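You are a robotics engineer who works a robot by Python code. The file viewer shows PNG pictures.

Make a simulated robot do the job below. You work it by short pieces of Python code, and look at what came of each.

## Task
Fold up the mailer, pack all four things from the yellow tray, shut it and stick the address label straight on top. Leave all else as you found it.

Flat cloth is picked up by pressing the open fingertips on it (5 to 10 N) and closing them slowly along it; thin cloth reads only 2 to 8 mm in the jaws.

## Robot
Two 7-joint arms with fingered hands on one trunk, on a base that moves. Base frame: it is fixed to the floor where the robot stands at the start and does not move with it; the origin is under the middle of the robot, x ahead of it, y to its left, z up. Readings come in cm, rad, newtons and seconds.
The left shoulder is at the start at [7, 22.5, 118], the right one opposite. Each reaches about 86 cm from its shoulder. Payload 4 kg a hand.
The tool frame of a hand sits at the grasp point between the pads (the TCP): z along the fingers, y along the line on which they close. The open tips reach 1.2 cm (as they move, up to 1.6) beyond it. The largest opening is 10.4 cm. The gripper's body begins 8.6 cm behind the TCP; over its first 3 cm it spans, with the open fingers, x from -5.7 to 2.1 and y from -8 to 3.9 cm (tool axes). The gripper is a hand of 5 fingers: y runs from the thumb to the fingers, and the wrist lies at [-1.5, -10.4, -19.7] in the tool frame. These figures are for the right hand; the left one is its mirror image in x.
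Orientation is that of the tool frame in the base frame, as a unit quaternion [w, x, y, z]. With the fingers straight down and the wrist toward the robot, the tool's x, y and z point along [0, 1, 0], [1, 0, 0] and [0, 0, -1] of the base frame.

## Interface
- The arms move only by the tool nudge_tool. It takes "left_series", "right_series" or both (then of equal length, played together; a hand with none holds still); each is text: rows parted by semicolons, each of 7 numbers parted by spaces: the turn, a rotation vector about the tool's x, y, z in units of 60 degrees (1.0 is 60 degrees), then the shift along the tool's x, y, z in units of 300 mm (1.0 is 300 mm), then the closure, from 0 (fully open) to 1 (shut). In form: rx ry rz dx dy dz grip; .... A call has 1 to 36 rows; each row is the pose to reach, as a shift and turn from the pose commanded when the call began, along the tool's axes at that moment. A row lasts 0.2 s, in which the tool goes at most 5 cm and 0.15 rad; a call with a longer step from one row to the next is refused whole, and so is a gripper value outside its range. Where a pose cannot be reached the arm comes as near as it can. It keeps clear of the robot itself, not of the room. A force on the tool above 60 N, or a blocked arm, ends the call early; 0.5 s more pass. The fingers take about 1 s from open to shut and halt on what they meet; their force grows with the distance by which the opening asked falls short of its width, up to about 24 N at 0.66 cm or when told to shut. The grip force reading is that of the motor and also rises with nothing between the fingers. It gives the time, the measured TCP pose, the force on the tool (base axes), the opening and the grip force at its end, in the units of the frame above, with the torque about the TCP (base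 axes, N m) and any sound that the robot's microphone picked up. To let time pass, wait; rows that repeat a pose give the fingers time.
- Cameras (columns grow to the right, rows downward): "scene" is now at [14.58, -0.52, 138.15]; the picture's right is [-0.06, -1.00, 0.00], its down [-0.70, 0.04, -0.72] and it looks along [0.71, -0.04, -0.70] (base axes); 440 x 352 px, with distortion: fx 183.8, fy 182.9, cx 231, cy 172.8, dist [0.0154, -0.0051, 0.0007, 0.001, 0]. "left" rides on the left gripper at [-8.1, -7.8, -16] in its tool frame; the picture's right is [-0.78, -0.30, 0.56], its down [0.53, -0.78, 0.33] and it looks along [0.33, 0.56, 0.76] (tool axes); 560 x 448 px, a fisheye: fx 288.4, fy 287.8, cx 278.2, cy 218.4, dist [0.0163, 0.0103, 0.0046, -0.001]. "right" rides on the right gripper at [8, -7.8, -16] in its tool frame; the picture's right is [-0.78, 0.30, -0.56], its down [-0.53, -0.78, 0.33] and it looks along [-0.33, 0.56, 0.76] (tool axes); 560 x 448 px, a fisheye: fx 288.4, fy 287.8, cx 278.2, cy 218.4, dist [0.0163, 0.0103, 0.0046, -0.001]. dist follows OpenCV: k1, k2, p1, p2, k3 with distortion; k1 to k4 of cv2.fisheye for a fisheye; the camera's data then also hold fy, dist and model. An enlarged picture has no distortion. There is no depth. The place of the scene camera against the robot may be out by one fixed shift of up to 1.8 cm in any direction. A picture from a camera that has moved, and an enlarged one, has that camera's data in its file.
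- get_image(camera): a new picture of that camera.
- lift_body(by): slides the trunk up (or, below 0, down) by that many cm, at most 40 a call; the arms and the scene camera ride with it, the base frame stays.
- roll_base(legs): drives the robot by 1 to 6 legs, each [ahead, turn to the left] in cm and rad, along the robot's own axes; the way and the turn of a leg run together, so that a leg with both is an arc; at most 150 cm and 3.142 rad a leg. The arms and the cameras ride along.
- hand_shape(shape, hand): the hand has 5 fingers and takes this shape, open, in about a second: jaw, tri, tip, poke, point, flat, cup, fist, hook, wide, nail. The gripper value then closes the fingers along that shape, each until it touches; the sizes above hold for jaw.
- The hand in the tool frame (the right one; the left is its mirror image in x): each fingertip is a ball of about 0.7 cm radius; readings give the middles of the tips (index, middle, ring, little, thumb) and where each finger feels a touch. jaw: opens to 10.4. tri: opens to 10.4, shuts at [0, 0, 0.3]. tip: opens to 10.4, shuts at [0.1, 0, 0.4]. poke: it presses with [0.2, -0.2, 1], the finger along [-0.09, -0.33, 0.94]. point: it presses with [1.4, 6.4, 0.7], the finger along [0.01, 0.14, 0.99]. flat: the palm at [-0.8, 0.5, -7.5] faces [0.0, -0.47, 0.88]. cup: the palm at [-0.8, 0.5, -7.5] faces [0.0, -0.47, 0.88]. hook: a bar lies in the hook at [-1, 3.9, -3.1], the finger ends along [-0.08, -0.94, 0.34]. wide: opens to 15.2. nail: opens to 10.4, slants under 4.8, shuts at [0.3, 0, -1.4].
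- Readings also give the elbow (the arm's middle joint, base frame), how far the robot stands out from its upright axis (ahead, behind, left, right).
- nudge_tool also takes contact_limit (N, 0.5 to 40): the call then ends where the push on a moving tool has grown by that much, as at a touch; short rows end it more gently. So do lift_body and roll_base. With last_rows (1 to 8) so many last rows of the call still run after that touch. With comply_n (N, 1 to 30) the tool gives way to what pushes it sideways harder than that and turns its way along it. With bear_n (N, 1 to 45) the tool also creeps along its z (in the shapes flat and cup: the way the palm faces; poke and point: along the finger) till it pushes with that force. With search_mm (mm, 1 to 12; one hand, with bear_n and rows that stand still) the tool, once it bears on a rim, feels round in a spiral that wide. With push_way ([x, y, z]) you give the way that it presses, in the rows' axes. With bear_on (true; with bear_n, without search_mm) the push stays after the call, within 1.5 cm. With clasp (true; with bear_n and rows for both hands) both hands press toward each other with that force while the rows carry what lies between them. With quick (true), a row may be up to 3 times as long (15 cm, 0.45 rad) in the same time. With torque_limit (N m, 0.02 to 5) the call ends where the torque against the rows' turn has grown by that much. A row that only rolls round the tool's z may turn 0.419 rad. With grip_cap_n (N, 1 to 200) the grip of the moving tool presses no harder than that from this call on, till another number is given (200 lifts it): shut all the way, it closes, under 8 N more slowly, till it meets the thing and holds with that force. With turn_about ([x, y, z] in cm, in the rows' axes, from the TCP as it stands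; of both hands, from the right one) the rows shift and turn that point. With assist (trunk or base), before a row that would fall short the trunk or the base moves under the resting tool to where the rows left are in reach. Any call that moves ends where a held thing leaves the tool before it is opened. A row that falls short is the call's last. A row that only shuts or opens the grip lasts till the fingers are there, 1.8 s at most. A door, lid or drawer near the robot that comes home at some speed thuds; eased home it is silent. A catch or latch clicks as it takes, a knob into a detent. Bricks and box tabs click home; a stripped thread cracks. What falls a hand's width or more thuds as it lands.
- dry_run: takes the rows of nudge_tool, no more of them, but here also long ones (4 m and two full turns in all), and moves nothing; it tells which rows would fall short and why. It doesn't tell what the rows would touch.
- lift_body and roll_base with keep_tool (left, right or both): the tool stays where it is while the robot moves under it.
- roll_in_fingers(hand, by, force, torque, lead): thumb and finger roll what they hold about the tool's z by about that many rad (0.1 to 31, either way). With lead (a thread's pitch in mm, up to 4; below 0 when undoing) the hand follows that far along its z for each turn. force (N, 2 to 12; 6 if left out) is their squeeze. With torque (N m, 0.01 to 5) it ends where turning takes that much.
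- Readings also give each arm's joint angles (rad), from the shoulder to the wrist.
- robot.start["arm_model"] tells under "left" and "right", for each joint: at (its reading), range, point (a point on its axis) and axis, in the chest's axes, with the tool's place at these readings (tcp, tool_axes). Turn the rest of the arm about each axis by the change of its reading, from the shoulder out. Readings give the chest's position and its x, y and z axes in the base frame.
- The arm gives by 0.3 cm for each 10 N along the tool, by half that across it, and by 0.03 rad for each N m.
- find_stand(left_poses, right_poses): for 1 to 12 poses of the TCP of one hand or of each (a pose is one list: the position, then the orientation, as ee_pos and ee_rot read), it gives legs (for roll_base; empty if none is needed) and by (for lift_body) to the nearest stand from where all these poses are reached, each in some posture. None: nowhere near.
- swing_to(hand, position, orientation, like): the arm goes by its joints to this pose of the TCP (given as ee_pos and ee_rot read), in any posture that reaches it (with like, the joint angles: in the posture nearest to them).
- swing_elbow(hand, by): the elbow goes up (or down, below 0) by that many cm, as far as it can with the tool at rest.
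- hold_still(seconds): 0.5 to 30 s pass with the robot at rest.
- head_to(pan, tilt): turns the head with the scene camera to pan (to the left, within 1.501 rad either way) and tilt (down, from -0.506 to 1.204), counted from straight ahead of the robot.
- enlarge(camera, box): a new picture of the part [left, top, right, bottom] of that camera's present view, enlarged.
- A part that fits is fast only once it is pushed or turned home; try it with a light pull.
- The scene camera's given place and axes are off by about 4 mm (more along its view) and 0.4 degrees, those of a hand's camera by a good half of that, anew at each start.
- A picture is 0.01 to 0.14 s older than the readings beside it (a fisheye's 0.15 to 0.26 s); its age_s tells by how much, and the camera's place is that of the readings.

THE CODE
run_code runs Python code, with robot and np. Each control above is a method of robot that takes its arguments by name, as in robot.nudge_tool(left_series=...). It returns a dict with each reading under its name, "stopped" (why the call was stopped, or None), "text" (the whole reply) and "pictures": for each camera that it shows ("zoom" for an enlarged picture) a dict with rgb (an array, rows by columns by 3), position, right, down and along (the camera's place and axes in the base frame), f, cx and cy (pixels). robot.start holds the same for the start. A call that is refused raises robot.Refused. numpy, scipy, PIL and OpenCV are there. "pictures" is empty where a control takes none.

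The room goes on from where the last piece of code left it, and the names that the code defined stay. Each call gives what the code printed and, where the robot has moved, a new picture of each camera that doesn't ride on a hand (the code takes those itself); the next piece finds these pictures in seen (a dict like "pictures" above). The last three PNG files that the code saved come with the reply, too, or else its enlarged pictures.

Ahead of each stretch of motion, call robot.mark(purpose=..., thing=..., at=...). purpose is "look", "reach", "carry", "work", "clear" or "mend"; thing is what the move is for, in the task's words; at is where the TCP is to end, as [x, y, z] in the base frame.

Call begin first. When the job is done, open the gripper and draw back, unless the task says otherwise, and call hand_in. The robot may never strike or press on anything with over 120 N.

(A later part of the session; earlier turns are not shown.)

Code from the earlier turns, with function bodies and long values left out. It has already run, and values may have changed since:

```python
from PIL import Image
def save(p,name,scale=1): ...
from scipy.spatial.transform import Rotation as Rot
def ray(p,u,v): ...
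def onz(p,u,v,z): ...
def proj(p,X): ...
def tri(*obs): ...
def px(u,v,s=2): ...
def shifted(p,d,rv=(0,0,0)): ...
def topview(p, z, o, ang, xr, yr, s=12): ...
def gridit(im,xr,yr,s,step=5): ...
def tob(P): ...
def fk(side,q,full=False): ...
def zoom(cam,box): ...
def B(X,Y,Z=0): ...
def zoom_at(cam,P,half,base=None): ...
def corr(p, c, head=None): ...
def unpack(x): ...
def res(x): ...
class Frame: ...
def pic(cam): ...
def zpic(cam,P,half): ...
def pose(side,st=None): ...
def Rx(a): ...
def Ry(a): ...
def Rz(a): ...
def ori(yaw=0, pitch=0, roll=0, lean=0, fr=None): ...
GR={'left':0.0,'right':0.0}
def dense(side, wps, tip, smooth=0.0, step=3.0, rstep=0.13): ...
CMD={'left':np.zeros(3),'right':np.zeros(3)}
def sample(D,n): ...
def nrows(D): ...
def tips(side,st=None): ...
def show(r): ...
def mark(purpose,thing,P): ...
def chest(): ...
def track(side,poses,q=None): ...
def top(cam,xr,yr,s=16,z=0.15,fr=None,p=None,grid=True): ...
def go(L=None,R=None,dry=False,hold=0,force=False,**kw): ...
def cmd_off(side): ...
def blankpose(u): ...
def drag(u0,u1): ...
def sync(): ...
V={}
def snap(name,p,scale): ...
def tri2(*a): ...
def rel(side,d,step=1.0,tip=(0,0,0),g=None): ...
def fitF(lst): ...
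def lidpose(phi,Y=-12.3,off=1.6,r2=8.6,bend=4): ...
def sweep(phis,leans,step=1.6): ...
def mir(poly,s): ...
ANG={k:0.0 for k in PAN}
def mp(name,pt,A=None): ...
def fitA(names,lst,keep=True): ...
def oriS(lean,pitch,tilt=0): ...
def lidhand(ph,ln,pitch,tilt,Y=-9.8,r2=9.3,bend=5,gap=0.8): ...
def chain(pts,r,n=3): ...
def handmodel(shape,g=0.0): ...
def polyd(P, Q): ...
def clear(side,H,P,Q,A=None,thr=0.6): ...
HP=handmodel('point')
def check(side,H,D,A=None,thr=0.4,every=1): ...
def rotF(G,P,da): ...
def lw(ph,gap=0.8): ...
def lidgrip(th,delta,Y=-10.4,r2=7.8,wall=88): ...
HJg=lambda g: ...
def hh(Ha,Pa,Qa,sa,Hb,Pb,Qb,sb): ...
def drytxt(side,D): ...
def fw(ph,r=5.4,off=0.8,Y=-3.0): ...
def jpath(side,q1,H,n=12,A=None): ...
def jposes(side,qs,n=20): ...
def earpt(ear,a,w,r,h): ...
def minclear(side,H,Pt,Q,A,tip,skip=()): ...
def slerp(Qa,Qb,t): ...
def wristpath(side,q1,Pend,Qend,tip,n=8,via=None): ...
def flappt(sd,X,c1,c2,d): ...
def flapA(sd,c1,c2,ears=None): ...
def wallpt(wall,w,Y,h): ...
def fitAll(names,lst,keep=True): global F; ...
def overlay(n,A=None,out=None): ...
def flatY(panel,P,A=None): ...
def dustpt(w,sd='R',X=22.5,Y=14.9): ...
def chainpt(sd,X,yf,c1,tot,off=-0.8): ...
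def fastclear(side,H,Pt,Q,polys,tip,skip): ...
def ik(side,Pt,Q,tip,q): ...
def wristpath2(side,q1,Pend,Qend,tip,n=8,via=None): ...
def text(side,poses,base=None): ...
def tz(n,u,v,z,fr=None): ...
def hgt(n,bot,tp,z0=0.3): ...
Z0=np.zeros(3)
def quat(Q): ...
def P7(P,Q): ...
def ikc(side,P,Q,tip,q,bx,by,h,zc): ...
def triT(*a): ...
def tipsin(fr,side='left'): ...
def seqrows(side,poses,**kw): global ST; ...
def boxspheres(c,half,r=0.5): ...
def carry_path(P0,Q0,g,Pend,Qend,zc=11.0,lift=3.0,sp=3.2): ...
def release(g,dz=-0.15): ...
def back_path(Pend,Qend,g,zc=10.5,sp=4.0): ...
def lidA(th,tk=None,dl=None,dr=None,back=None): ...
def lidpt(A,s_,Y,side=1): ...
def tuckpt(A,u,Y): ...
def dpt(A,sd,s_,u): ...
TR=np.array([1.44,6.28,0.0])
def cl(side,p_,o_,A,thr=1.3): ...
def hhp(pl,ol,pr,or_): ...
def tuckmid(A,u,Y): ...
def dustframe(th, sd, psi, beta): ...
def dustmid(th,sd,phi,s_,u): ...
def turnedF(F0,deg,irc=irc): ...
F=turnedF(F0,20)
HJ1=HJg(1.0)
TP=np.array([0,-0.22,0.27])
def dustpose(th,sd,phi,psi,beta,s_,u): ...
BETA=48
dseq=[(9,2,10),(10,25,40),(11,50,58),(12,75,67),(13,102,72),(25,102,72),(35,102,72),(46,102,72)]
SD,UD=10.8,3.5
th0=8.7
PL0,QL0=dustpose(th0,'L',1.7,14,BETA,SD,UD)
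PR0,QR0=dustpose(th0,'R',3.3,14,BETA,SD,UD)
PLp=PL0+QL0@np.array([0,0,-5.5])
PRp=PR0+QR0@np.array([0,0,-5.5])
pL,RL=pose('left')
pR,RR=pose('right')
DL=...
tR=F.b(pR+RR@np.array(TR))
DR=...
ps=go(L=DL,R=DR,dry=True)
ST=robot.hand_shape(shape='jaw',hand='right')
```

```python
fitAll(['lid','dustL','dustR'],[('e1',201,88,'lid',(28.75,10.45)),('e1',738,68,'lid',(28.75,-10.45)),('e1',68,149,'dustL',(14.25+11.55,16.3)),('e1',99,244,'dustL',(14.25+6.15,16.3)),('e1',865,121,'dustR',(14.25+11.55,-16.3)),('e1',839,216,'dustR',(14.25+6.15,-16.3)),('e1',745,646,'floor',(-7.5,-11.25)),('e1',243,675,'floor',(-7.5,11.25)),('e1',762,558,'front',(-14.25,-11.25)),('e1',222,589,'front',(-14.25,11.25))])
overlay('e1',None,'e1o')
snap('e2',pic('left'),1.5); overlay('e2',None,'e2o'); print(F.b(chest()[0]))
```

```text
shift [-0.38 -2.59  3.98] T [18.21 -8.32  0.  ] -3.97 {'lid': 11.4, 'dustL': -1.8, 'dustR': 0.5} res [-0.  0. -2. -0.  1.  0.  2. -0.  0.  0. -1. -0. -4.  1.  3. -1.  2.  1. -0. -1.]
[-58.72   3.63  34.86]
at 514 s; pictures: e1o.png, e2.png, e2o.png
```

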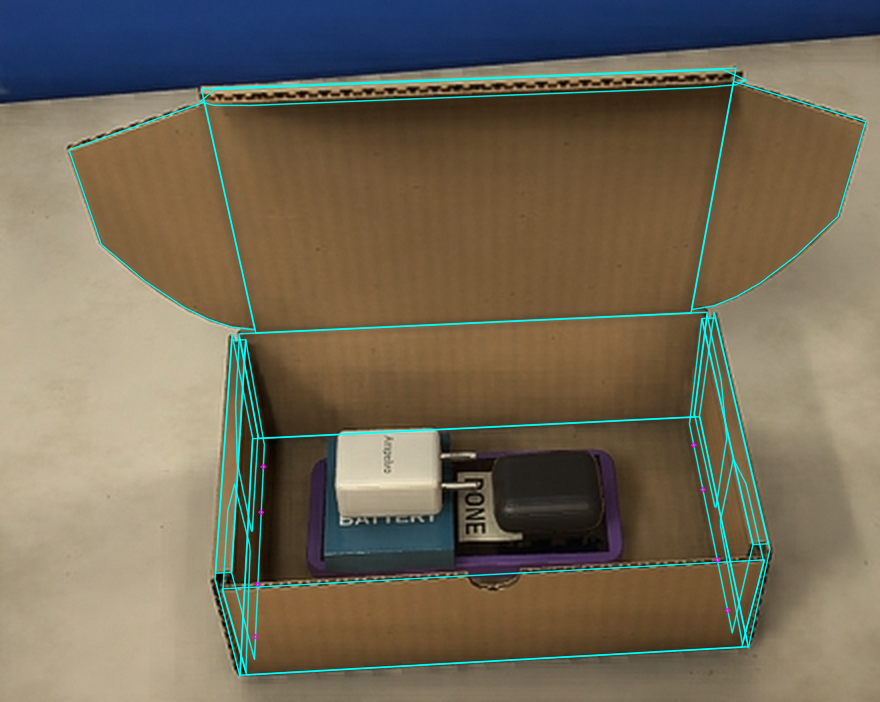

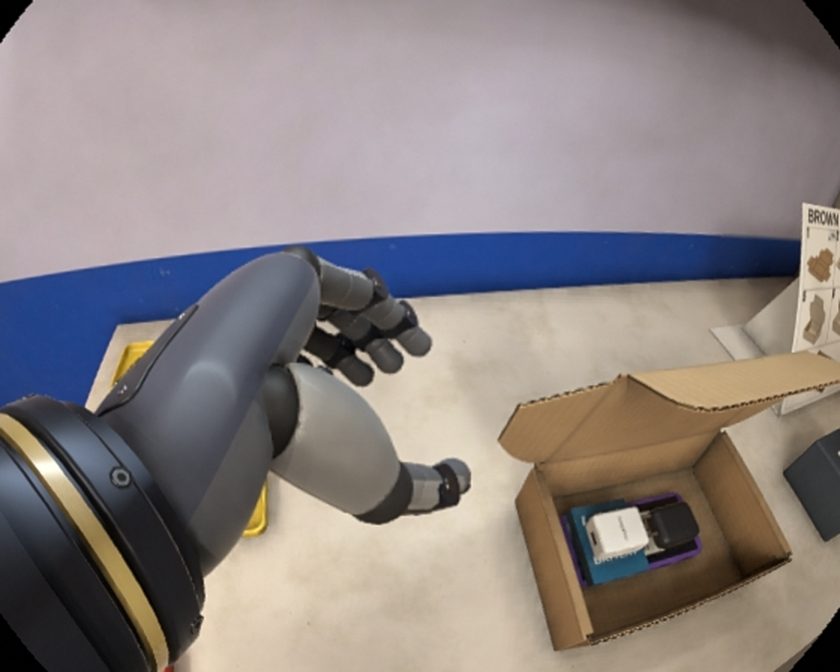

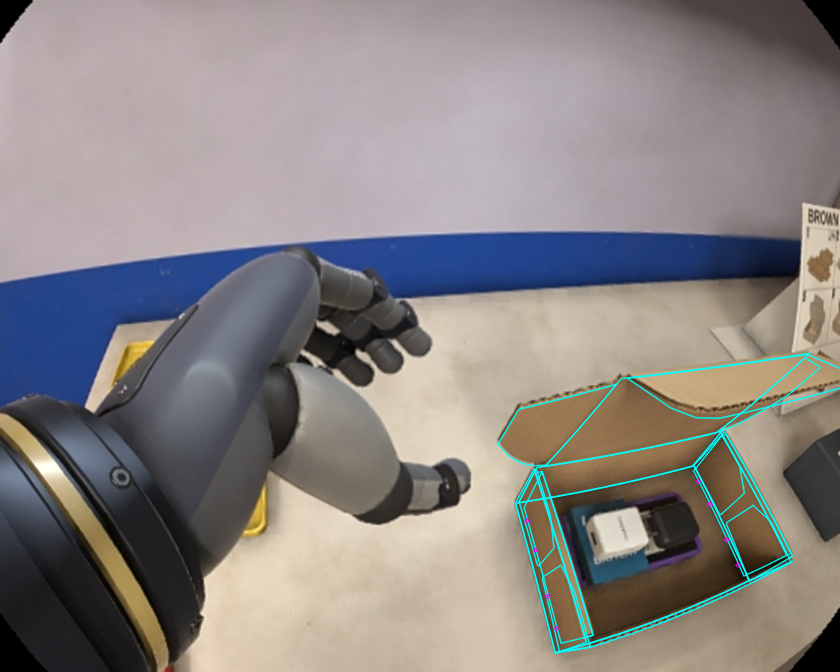

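```python
th0=ANG['lid']+ANG['back']-90; ANG['tuck']=51; ANG['dustL']=0; ANG['dustR']=1; print(th0)
PL0,QL0=dustpose(th0,'L',0,13,BETA,SD,UD); PR0,QR0=dustpose(th0,'R',1,13,BETA,SD,UD)
pL,RL=pose('left'); pR,RR=pose('right')
def offs(P,Q,dz,dX=0): return P+Q@np.array([0,0,dz])+F.R@np.array([dX,0,0])
DL=dense('left',[(offs(PL0,QL0,-6.5,0.8),QL0,0.55,1.2),(offs(PL0,QL0,-3.0,0.4),QL0,0.62,1.5)],Z0,smooth=0.3)
DR=dense('right',[(F.w(-2,-21,24.5),slerp(RR,QR0,0.65),0.5,3.0),(offs(PR0,QR0,-7,0.5),QR0,0.55,3.0),(offs(PR0,QR0,-3.0,0.4),QR0,0.62,2.0)],Z0,smooth=0.3)
check('left',HJg,DL,thr=0.8); print('R'); check('right',HJg,DR,thr=0.8)
ps=go(L=DL,R=DR,dry=True)
```

```text
9.68695013197582
R
13 rows: every row is in reach
  end left q [ 1.4   1.03 -1.48  1.9   0.73 -0.66  1.76] elb [-29.89  51.48  31.91] wr [-9.89 27.72 31.09] maxerr 3.9441522601134903e-14
  end right q [ 1.44  0.96 -1.51  1.74  1.   -0.52  1.45] elb [-34.67 -46.51  32.32] wr [ -9.96 -27.73  31.07] maxerr 4.973799150320702e-14
at 514 s; pictures: scene
```

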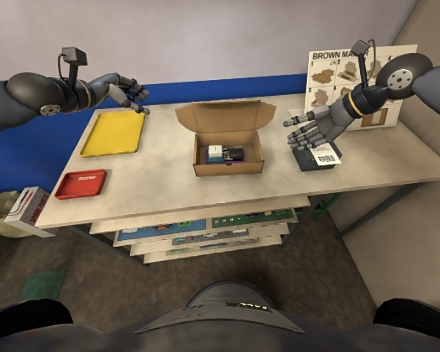

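```python
go(L=DL,R=DR,contact_limit=None) if False else go(L=DL,R=DR)
snap('e2',zpic('left',PL0,130),1); overlay('e2',None,'e2o')
snap('e3',zpic('right',PR0,130),1); overlay('e3',None,'e3o')
```

```text
t 516.9 stopped: None
  left tcp [ 5.76 16.25 19.97] idx [ 8.53 16.06 20.51] thumb [ 3.22 15.41 19.28] F [ 0.57 -0.2   0.4 ] w 3.92 gf 0.1 q [1.6, 1.025, -1.719, 1.892, 0.709, -0.586, 1.88] elb [-29.67  51.46  34.91]
  right tcp [  5.63 -16.09  19.65] idx [  8.33 -16.01  20.16] thumb [  3.08 -15.31  18.94] F [-0.03  0.41 -0.1 ] w 3.82 gf 0.1 q [1.578, 0.953, -1.698, 1.74, 0.974, -0.442, 1.55] elb [-34.14 -46.67  34.67]
  * left joints allow a turn about the tool's z of : [6.283, -2.793]
  * right joints allow a turn about the tool's z of : [2.967, -0.349]
at 517 s; pictures: scene, e2o.png, e3.png, e3o.png
```

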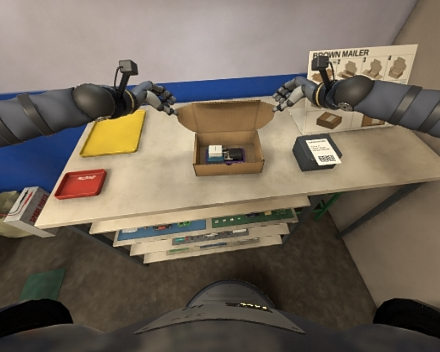

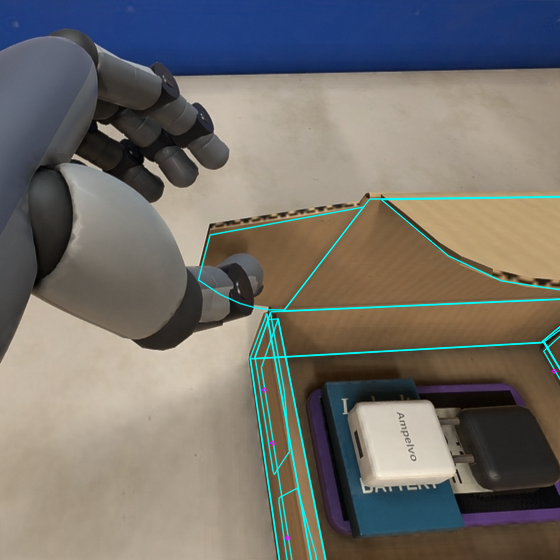

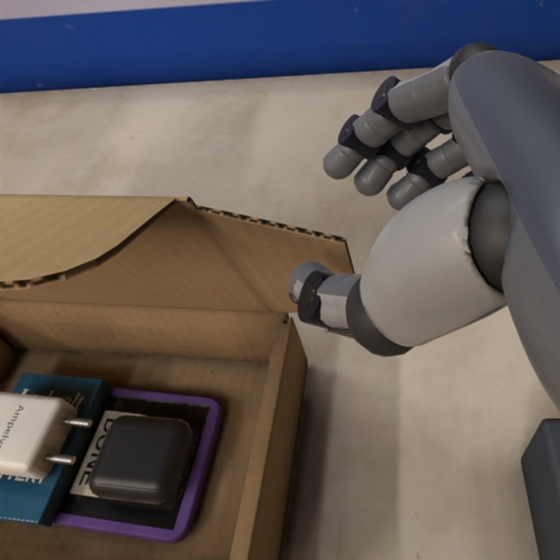

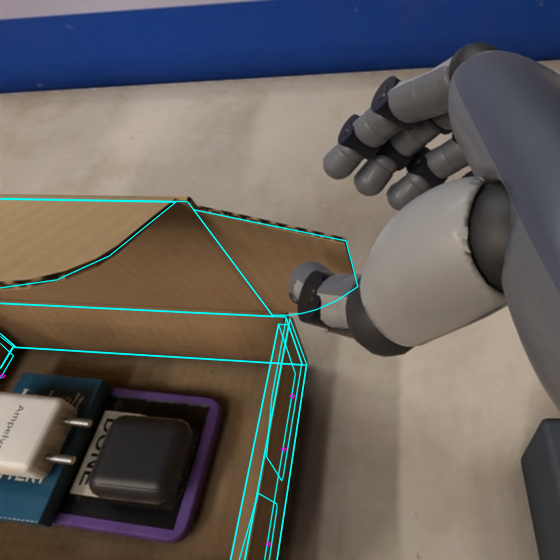

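```python
DL=dense('left',[(PL0,QL0,0.75,1.2),(PL0,QL0,1.0,1.0)],Z0); DR=dense('right',[(PR0,QR0,0.75,1.2),(PR0,QR0,1.0,1.0)],Z0)
go(L=DL,R=DR,hold=3,grip_cap_n=16)
for s in('left','right'): print(tipsin(F,s)); print(np.array(ST[s+'_fingertips']))
snap('e2',zpic('left',PL0,130),1); overlay('e2',None,'e2o')
snap('e3',zpic('right',PR0,130),1); overlay('e3',None,'e3o')
```

```text
t 519.8 stopped: None
  left tcp [ 5.97 14.14 17.67] idx [ 6.67 13.6  17.95] thumb [ 5.42 13.84 17.61] F [-0.35 -0.25  1.1 ] w 0.44 gf 15.8 q [1.517, 0.965, -1.684, 1.873, 0.592, -0.607, 1.963] elb [-28.1   49.96  33.37]
  right tcp [  5.92 -14.17  17.7 ] idx [  6.5  -13.5   17.94] thumb [  5.19 -13.87  17.41] F [ 0.26 -0.25 -1.  ] w 0.01 gf 16.1 q [1.508, 0.908, -1.662, 1.73, 0.867, -0.461, 1.63] elb [-33.14 -45.41  33.35]
  * left_mean force : [0.04, -0.1, 0.58]
  * left_touch : [[-0.57, 0.2, 0.24], [1.2, 0.38, 0.22], [2.91, 0.61, 0.02], None, [-0.06, -0.04, 0.18]]
  * right_mean force : [0.12, 1.11, 0.03]
  * right_touch : [[0.65, -0.07, 0.46], [-1.08, -0.01, 0.44], [-2.73, 0.16, -0.12], None, [0.05, -0.24, 0.29]]
  * left joints allow a turn about the tool's z of : [6.283, -2.793]
  * right joints allow a turn about the tool's z of : [2.967, -2.443]
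[[ 6.67 13.6  17.95]
 [ 6.88 14.94 16.85]
 [ 6.82 16.32 15.79]
 [ 6.   18.2  15.65]
 [ 5.42 13.84 17.61]]
[[-0.62  0.6   0.35]
 [ 1.1   0.92  0.3 ]
 [ 2.83  1.    0.13]
 [ 4.32  0.61 -1.23]
 [-0.15 -0.6   0.09]]
[[  6.5  -13.5   17.94]
 [  6.63 -14.84  16.76]
 [  6.47 -16.27  16.01]
 [  5.53 -18.05  15.69]
 [  5.19 -13.87  17.41]]
[[ 0.68  0.45  0.42]
 [-1.09  0.68  0.42]
 [-2.65  0.73 -0.02]
 [-4.21  0.17 -1.2 ]
 [-0.02 -0.82  0.21]]
at 520 s; pictures: scene, e2o.png, e3.png, e3o.png
```

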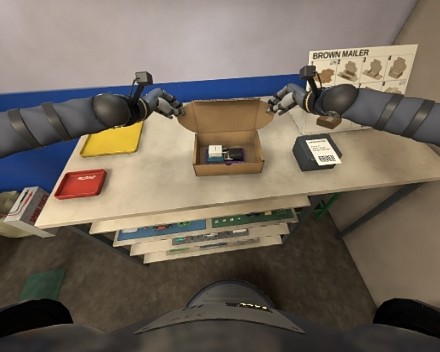

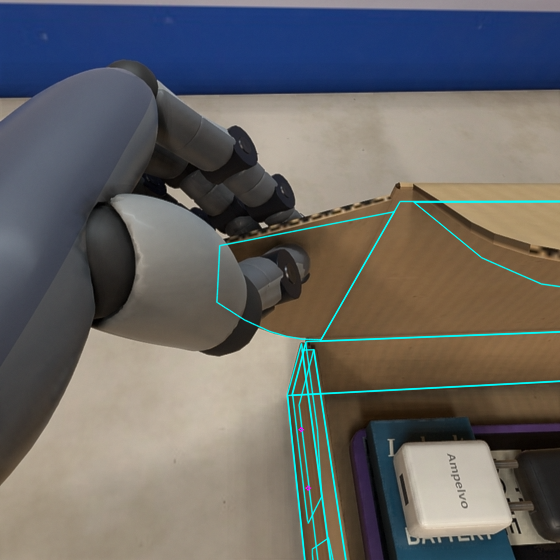

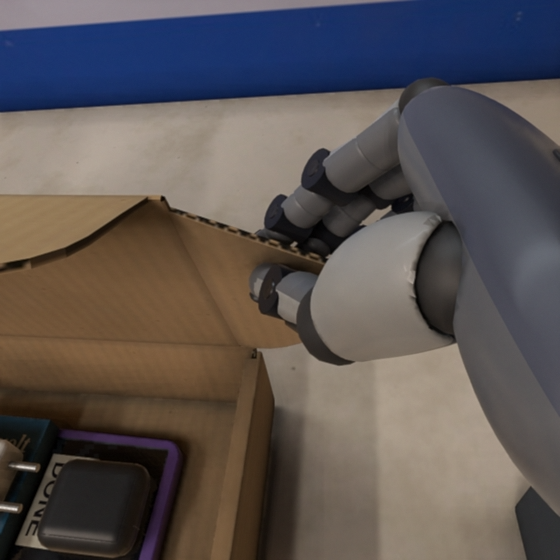

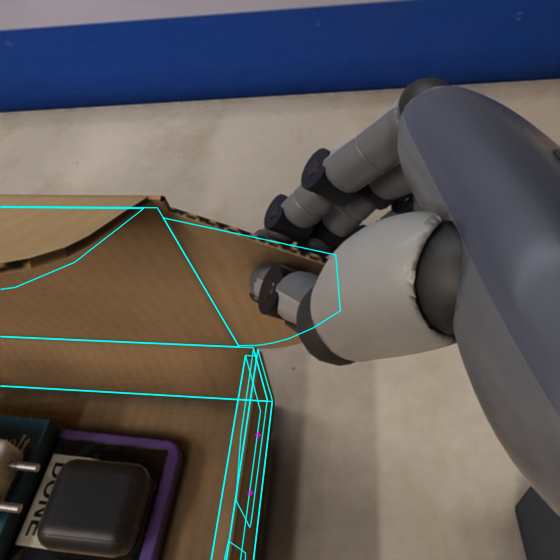

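```python
TP=np.array([0,-0.08,0.27])
def dustD(seq,step=0.9,g=1.0):
    out=[]
    for sd,side in(('L','left'),('R','right')):
        out.append(dense(side,[(F.w(dustmid(th,sd,phi,SD,UD)),dustframe(th,sd,psi,BETA),g,step) for th,phi,psi in seq],TP,rstep=0.09))
    return out
seqA=[(9,18,33),(10,28,45),(10,40,53),(11,52,58),(11,64,62),(12,78,65),(12,92,66)]
seqB=[(20,94,66),(28,94,66),(36,94,66),(46,92,66)]
DL,DR=dustD(seqA+seqB); ps=go(L=DL,R=DR,dry=True)
print(min(hh(HJ1,a[0],a[1],'left',HJ1,b[0],b[1],'right') for a,b in zip(ps['left'],ps['right'])))
```

```text
21 rows: every row is in reach
  end left q [ 0.41  0.38 -1.1   1.88 -1.15 -1.54  2.72] elb [-36.38  35.38   6.38] wr [-24.58   6.75   8.94] maxerr 3.9720546451956364e-14
  end right q [ 0.4   0.45 -1.07  1.9  -1.1  -1.37  2.76] elb [-41.29 -32.88   7.07] wr [-24.58  -6.75   8.93] maxerr 4.4550802883181196e-14
(3.3, 'wrist', 'wrist')
at 520 s; pictures: scene
```

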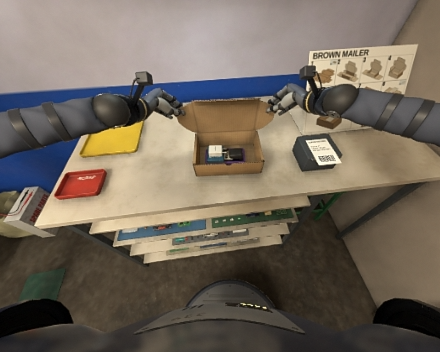

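```python
DL,DR=dustD(seqA)
mark('work','fold the dust flaps in',DR[0][-1])
go(L=DL,R=DR,contact_limit=16,hold=2)
ANG.update(lidA(12,dl=88,dr=88))
snap('e1',zpic('scene',F.w(2,0,12),56),2); overlay('e1',None,'e1o')
snap('e2',pic('left'),1.5); overlay('e2',None,'e2o')
snap('e3',pic('right'),1.5); overlay('e3',None,'e3o')
Image.fromarray(np.hstack([np.array(Image.open(n+'.png')) for n in('e2o','e3o')])).save('hands.png')
Image.open('e1o.png').save('e1o.png'); Image.fromarray(np.hstack([np.array(Image.open(n+'.png')) for n in('e2','e3')])).save('hands0.png')
```

```text
t 523.7 stopped: None
  left tcp [ 1.93 10.55 16.9 ] idx [ 2.87 11.14 16.98] thumb [ 1.94 10.01 16.97] F [-0.1  6.   4.3] w 0.43 gf 15.3 q [1.316, 0.494, -1.553, 1.984, 0.218, -1.913, 2.815] elb [-20.6   37.37  27.09]
  right tcp [  1.81 -10.91  16.93] idx [  2.64 -11.28  17.15] thumb [  1.72 -10.25  16.84] F [-0.24 -5.03  0.4 ] w 0.01 gf 15.7 q [1.237, 0.55, -1.454, 1.991, 0.15, -1.744, 2.67] elb [-26.87 -36.79  25.3 ]
  * left_mean force : [-0.72, 4.56, 4.35]
  * left_touch : [[-0.47, 0.5, 0.49], [1.04, 0.16, 0.32], None, None, [-0.09, -0.04, -0.02]]
  * right_mean force : [0.46, -5.02, 0.22]
  * right_touch : [[0.63, 0.43, 0.53], [-1.01, -0.04, 0.41], None, None, [0.04, -0.22, 0.09]]
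  * left joints allow a turn about the tool's z of : [2.793, -0.349]
  * right joints allow a turn about the tool's z of : [0.873, -2.269]
at 524 s; pictures: scene, hands.png, e1o.png, hands0.png
```

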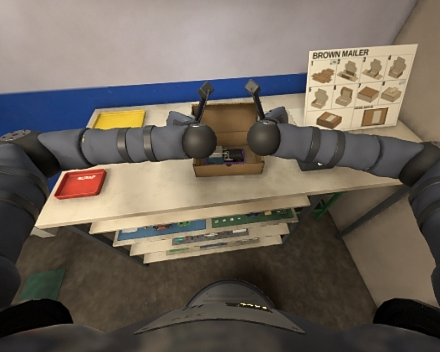

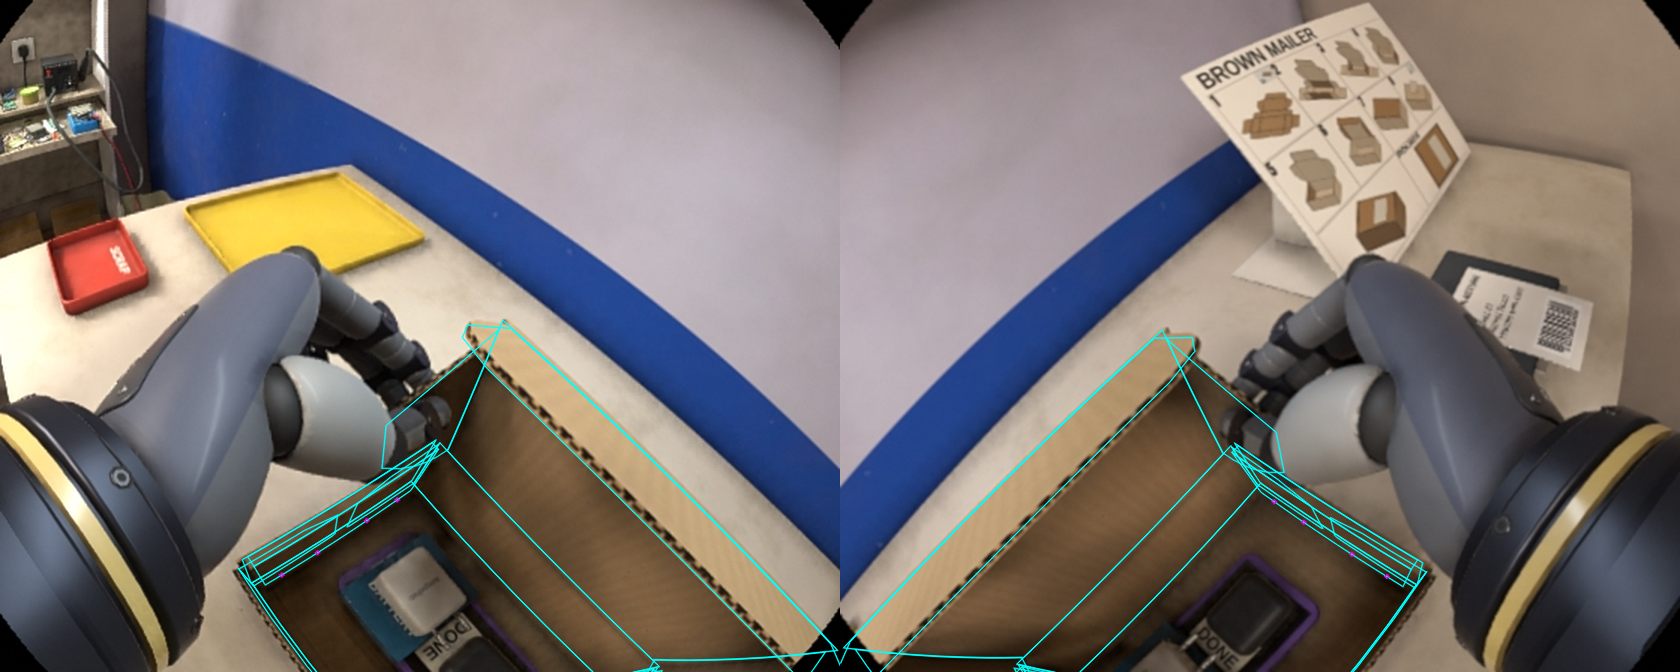

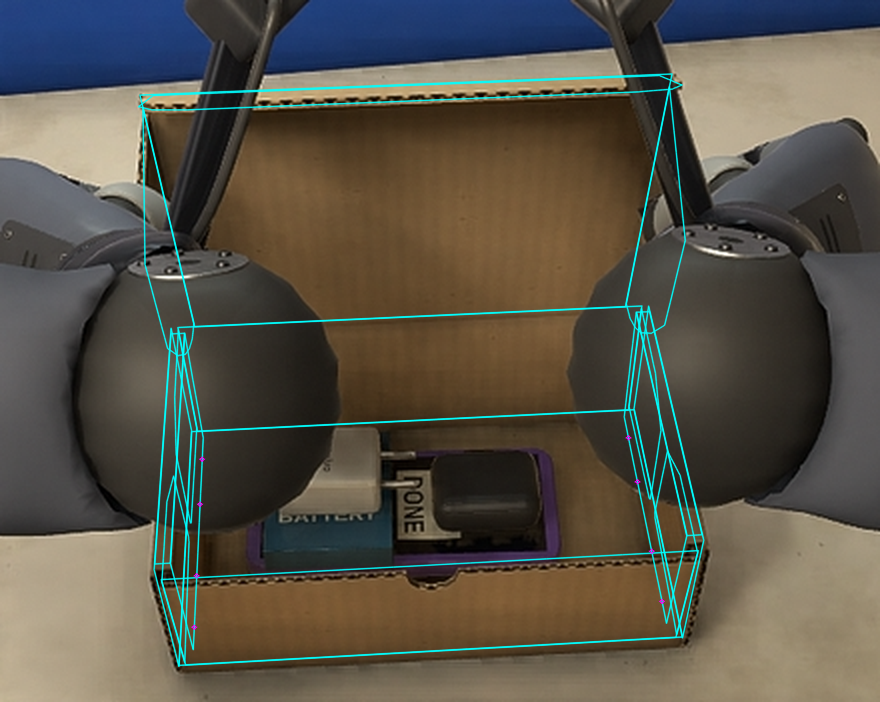

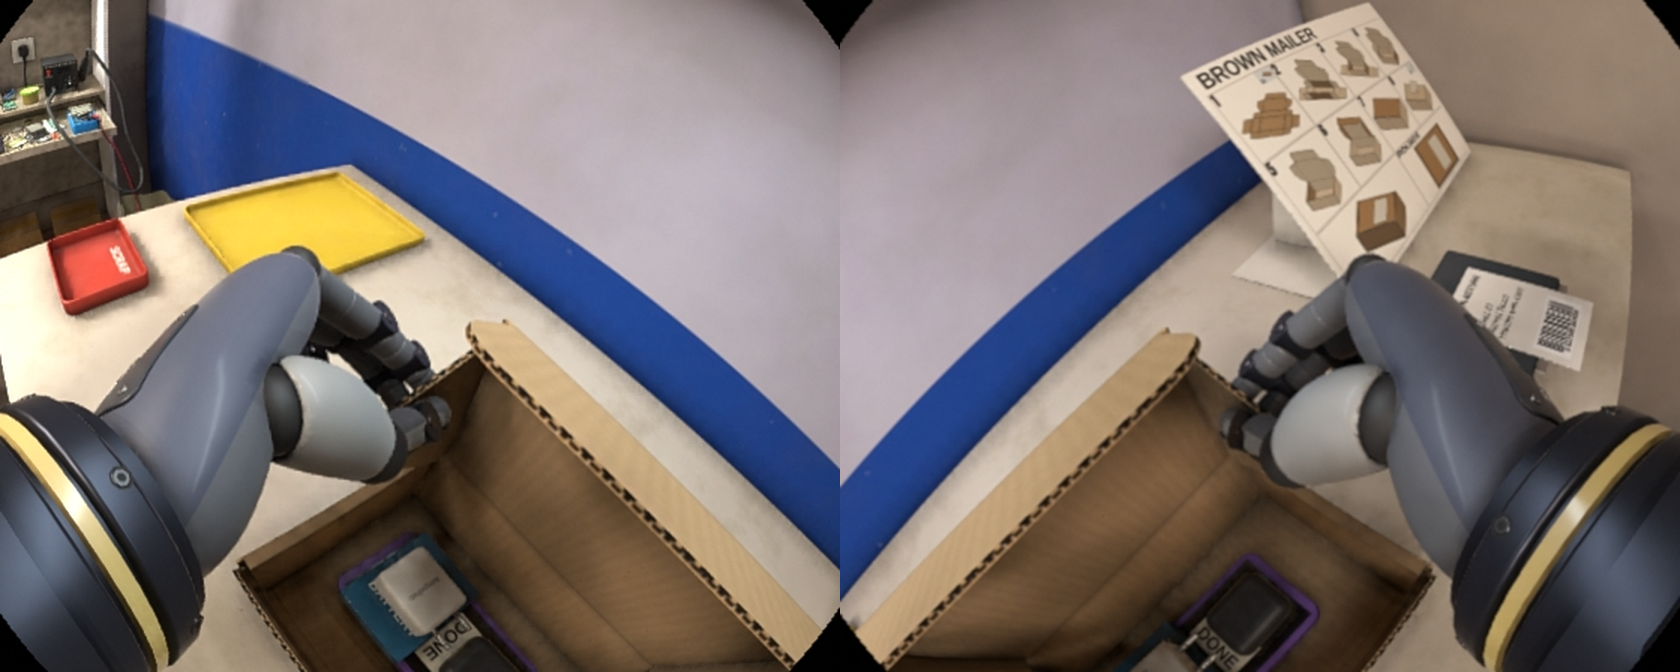

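```python
snap('e2',zpic('left',F.w(4.5,10.6,9),45),1.4); overlay('e2',None,'e2o')
snap('e3',zpic('right',F.w(4.5,-10.6,9),45),1.4); overlay('e3',None,'e3o')
def side2(a,b,out): Image.fromarray(np.hstack([np.array(Image.open(n+'.png')) for n in(a,b)])).save(out+'.png')
side2('e2o','e3o','hands'); side2('e2','e3','hands0')
for c in('e2','e3'): print(F.b(V[c][0]['position']))
```

```text
[-8.96  5.06 31.9 ]
[-9.59 -5.68 32.29]
at 524 s; pictures: e3o.png, hands.png, hands0.png
```

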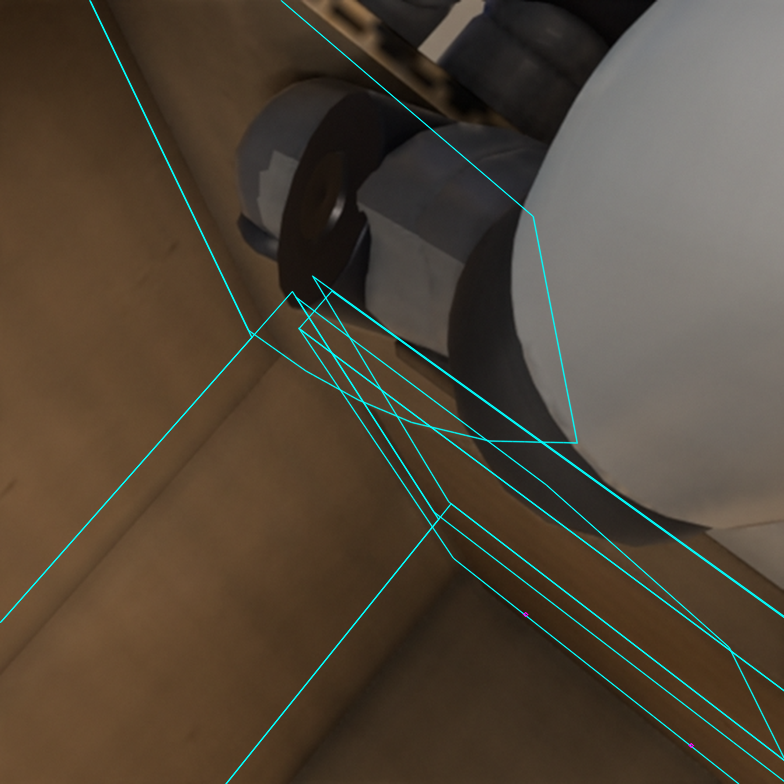

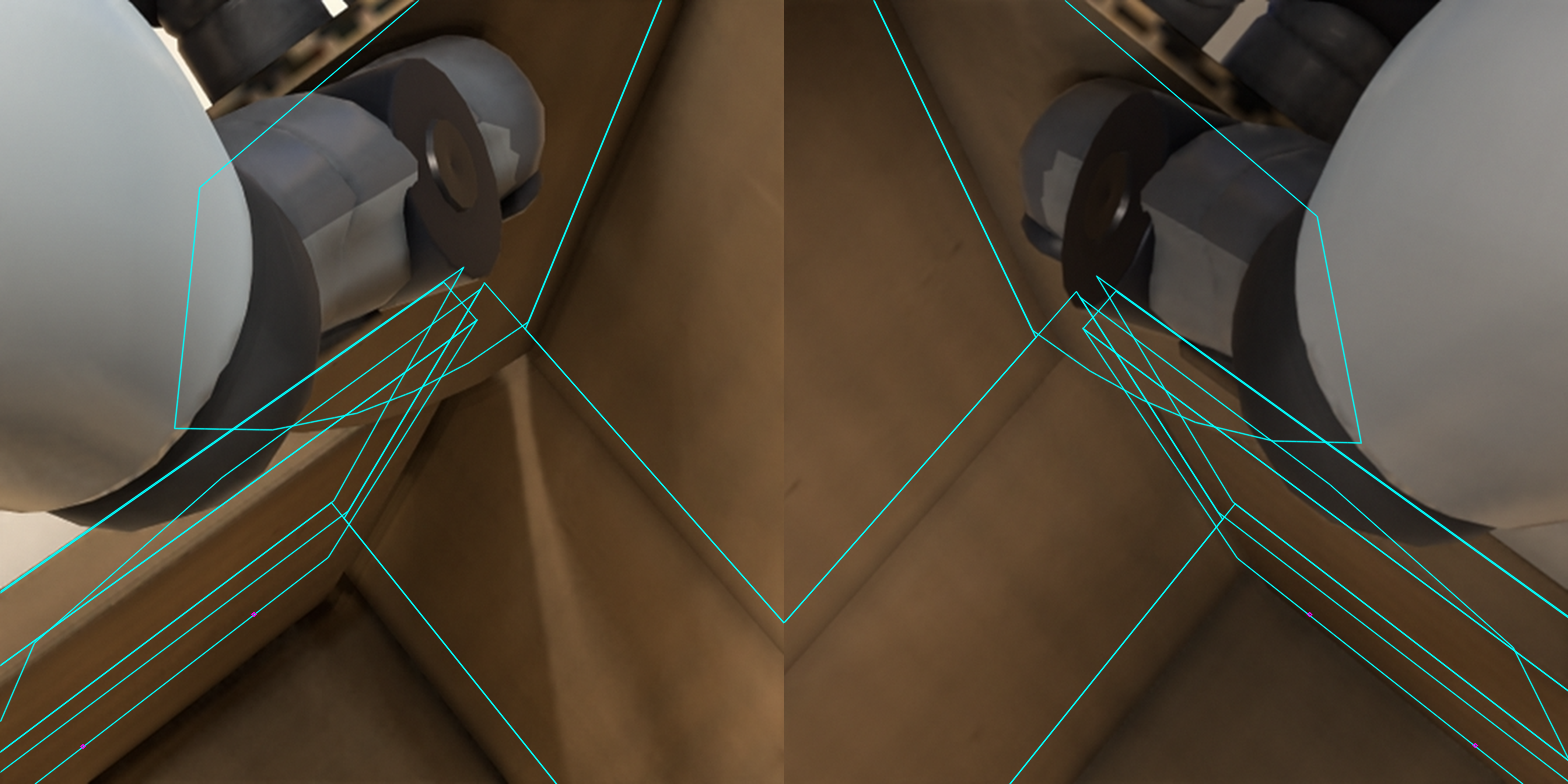

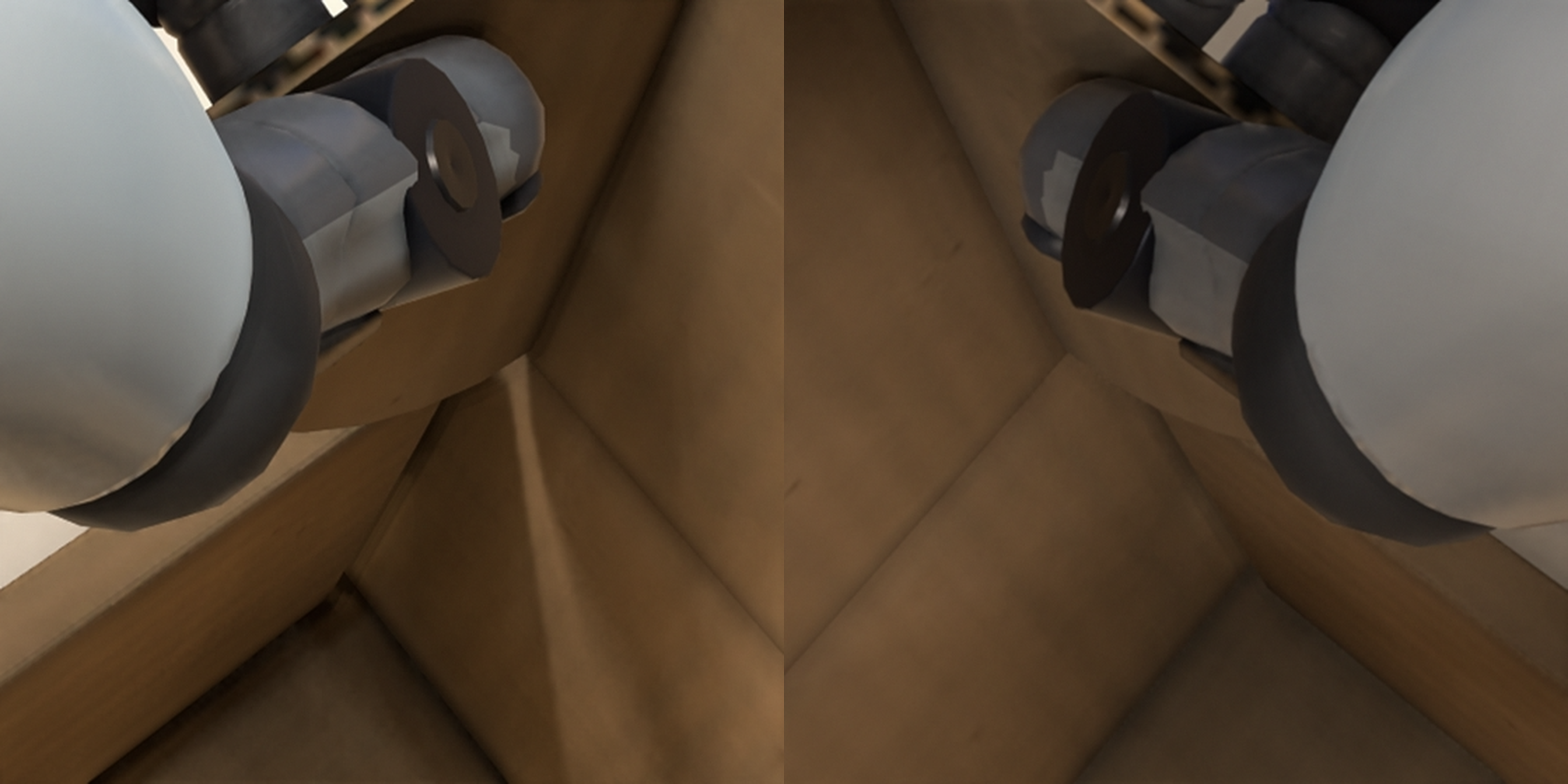

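```python
snap('e4',pic('left'),1.5); snap('e5',pic('right'),1.5)
fitAll(['lid','tuck'],[('e2',530,352,'lid',(14.4,10.3)),('e3',285,352,'lid',(14.4,-10.3)),('e2',343,575,'floor',(7.35,10.85)),('e3',466,570,'floor',(7.35,-10.85)),('e4',505,320,'lid',(28.75,10.45)),('e5',1167-840,329,'lid',(28.75,-10.45)),('e1',682,642,'floor',(-7.5,-11.25)),('e1',181,670,'floor',(-7.5,11.25)),('e1',700,554,'front',(-14.25,-11.25)),('e1',160,585,'front',(-14.25,11.25))])
def flapcoords(side):
    sd=1 if side=='left' else -1; tp=tipsin(F,side); m=(tp[0]*0.6+tp[1]*0.4+tp[4])/2
    p,R_=pose(side); c=F.b(p+R_@TP); th=np.radians(ANG['lid']+ANG['back']-90); h=mp('lid',(14.25,0,0),ANG)
    es=np.array([-np.sin(th),0,np.cos(th)]); en=np.array([-np.cos(th),0,-np.sin(th)]); o=[]
    for x in(m,c):
        d=x-h; y=x[1]*sd-10.45; o.append((round(d@es,2),round(np.hypot(d@en,y),2),round(np.degrees(np.arctan2(d@en,y)),1)))
    return [tuple(map(float,a)) for a in o]
print(ANG['lid']+ANG['back']-90,flapcoords('left'),flapcoords('right'))
sync(); print(CMD,{s:F.R.T@cmd_off(s) for s in('left','right')})
```

```text
shift [-0.49 -0.07 -0.81] T [17.72 -8.36  0.  ] -4.78 {'lid': 12.3, 'tuck': 51.0} res [ -4.   6.  -2.   4.   2.  -8.   0. -10.   1.   1.   0.  -1.  -5.   6.   3.   1.  -0.   8.  -1.   0.]
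10.564328886091772 [(10.67, 3.28, 84.8), (10.65, 3.36, 88.9)] [(10.61, 3.22, 85.3), (10.65, 3.19, 86.3)]
{'left': array([0., 0., 0.]), 'right': array([-0.06,  0.44,  0.02])} {'left': array([ 0.04, -0.06, -0.11]), 'right': array([0.01, 0.45, 0.02])}
at 524 s; pictures: scene, e4.png, e5.png
```

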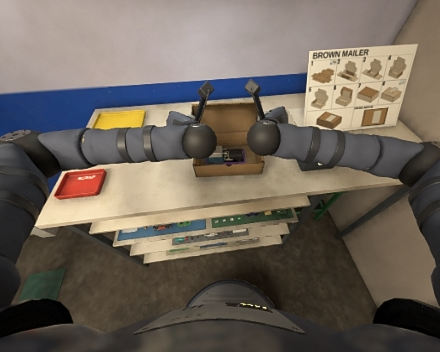

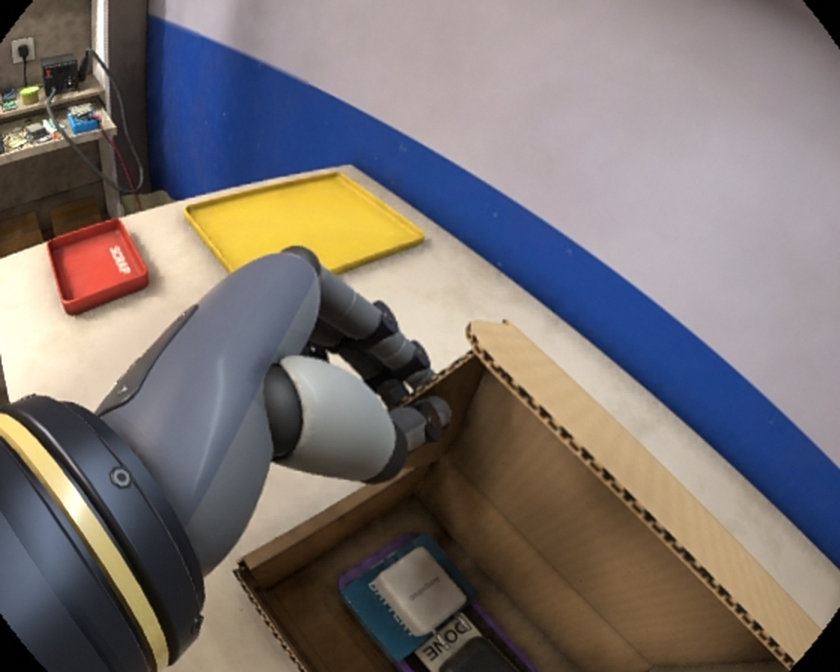

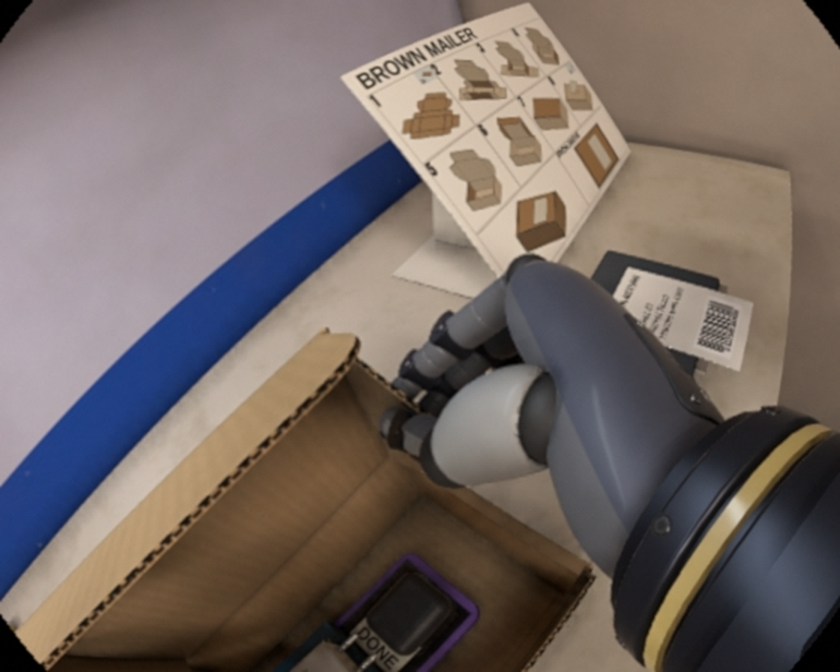

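```python
def lidrot(dth):
    return F.R@Rot.from_rotvec([0,-np.radians(dth),0]).as_matrix()@F.R.T
def dustrel(seq,step=0.9,g=1.0):
    out=[]; H=F.w(mp('lid',(14.25,0,0),ANG)); th=np.radians(ANG['lid']+ANG['back']-90); es=F.R@np.array([-np.sin(th),0,np.cos(th)])
    for sd,side in((1,'left'),(-1,'right')):
        CMD[side]=np.zeros(3); p,R_=pose(side); c=p+R_@TP; w=[]
        for dth,din,dpsi in seq:
            M=lidrot(dth); w.append((H+M@(c-sd*din*F.R[:,1]-H),M@Rot.from_rotvec(es*np.radians(dpsi)*sd).as_matrix()@R_,g,step))
        out.append(dense(side,w,TP,rstep=0.09))
    return out
DL,DR=dustrel([(2,0.5,3),(6,0.7,4)]+[(a,0.7,4) for a in(12,18,24,30,36)]); ps=go(L=DL,R=DR,dry=True)
print(min(hh(HJ1,a[0],a[1],'left',HJ1,b[0],b[1],'right') for a,b in zip(ps['left'],ps['right'])))
print(F.b(ps['left'][-1][0]),F.b(ps['right'][-1][0]))
```

```text
10 rows: every row is in reach
  end left q [ 0.48  0.34 -1.19  1.82 -1.14 -1.68  2.82] elb [-34.43  33.49   6.84] wr [-23.93   4.28   8.22] maxerr 0.11891820125124286
  end right q [ 0.47  0.42 -1.16  1.86 -1.1  -1.5   2.85] elb [-38.58 -32.63   7.46] wr [-23.98  -5.22   8.26] maxerr 3.5527136788005016e-14
(-0.4, 'wrist', 'wrist')
[-2.59  9.95 11.79] [ -2.46 -10.09  11.92]
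at 524 s; pictures: scene
```

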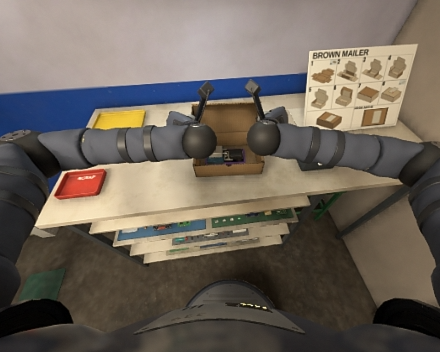

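```python
DL,DR=dustrel([(2,0.5,2),(7,0.7,2)],step=0.6)
go(L=DL,R=DR,contact_limit=12,hold=2)
ANG.update(lidA(17.6,dl=95,dr=95))
print(flapcoords('left'),flapcoords('right'))
snap('e2',zpic('left',F.w(4,10.6,8.5),45),1.4); overlay('e2',None,'e2o')
snap('e3',zpic('right',F.w(4,-10.6,8.5),45),1.4); overlay('e3',None,'e3o')
side2('e2o','e3o','hands'); side2('e2','e3','hands0')
```

```text
t 525.1 stopped: None
  left tcp [ 1.06 10.15 16.29] idx [ 2.01 10.87 16.59] thumb [ 1.08  9.61 16.37] F [-0.8  6.6  3.2] w 0.34 gf 16.2 q [1.232, 0.457, -1.571, 1.993, 0.03, -1.981, 2.873] elb [-20.9   36.32  24.73]
  right tcp [  1.18 -10.14  16.16] idx [  2.19 -10.57  16.59] thumb [ 1.26 -9.31 16.13] F [-0.82 -8.58  0.2 ] w 0.01 gf 15.7 q [1.147, 0.517, -1.468, 2.009, -0.051, -1.808, 2.731] elb [-26.33 -35.91  22.52]
  * left_mean force : [-1.44, 7.33, 3.58]
  * left_touch : [[-0.59, 0.72, 0.56], [0.79, 0.2, 0.49], None, None, [-0.06, 0.0, -0.01]]
  * right_mean force : [1.35, -8.52, 0.17]
  * right_touch : [[0.77, 0.5, 0.58], [-0.67, 0.14, 0.92], None, None, [0.06, -0.33, -0.12]]
  * left joints allow a turn about the tool's z of : [6.283, -0.175]
  * right joints allow a turn about the tool's z of : [0.873, -3.316]
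[(10.85, 3.22, 93.1), (10.78, 3.36, 97.4)] [(10.63, 3.15, 98.9), (10.62, 3.3, 97.9)]
at 525 s; pictures: scene, e3o.png, hands.png, hands0.png
```

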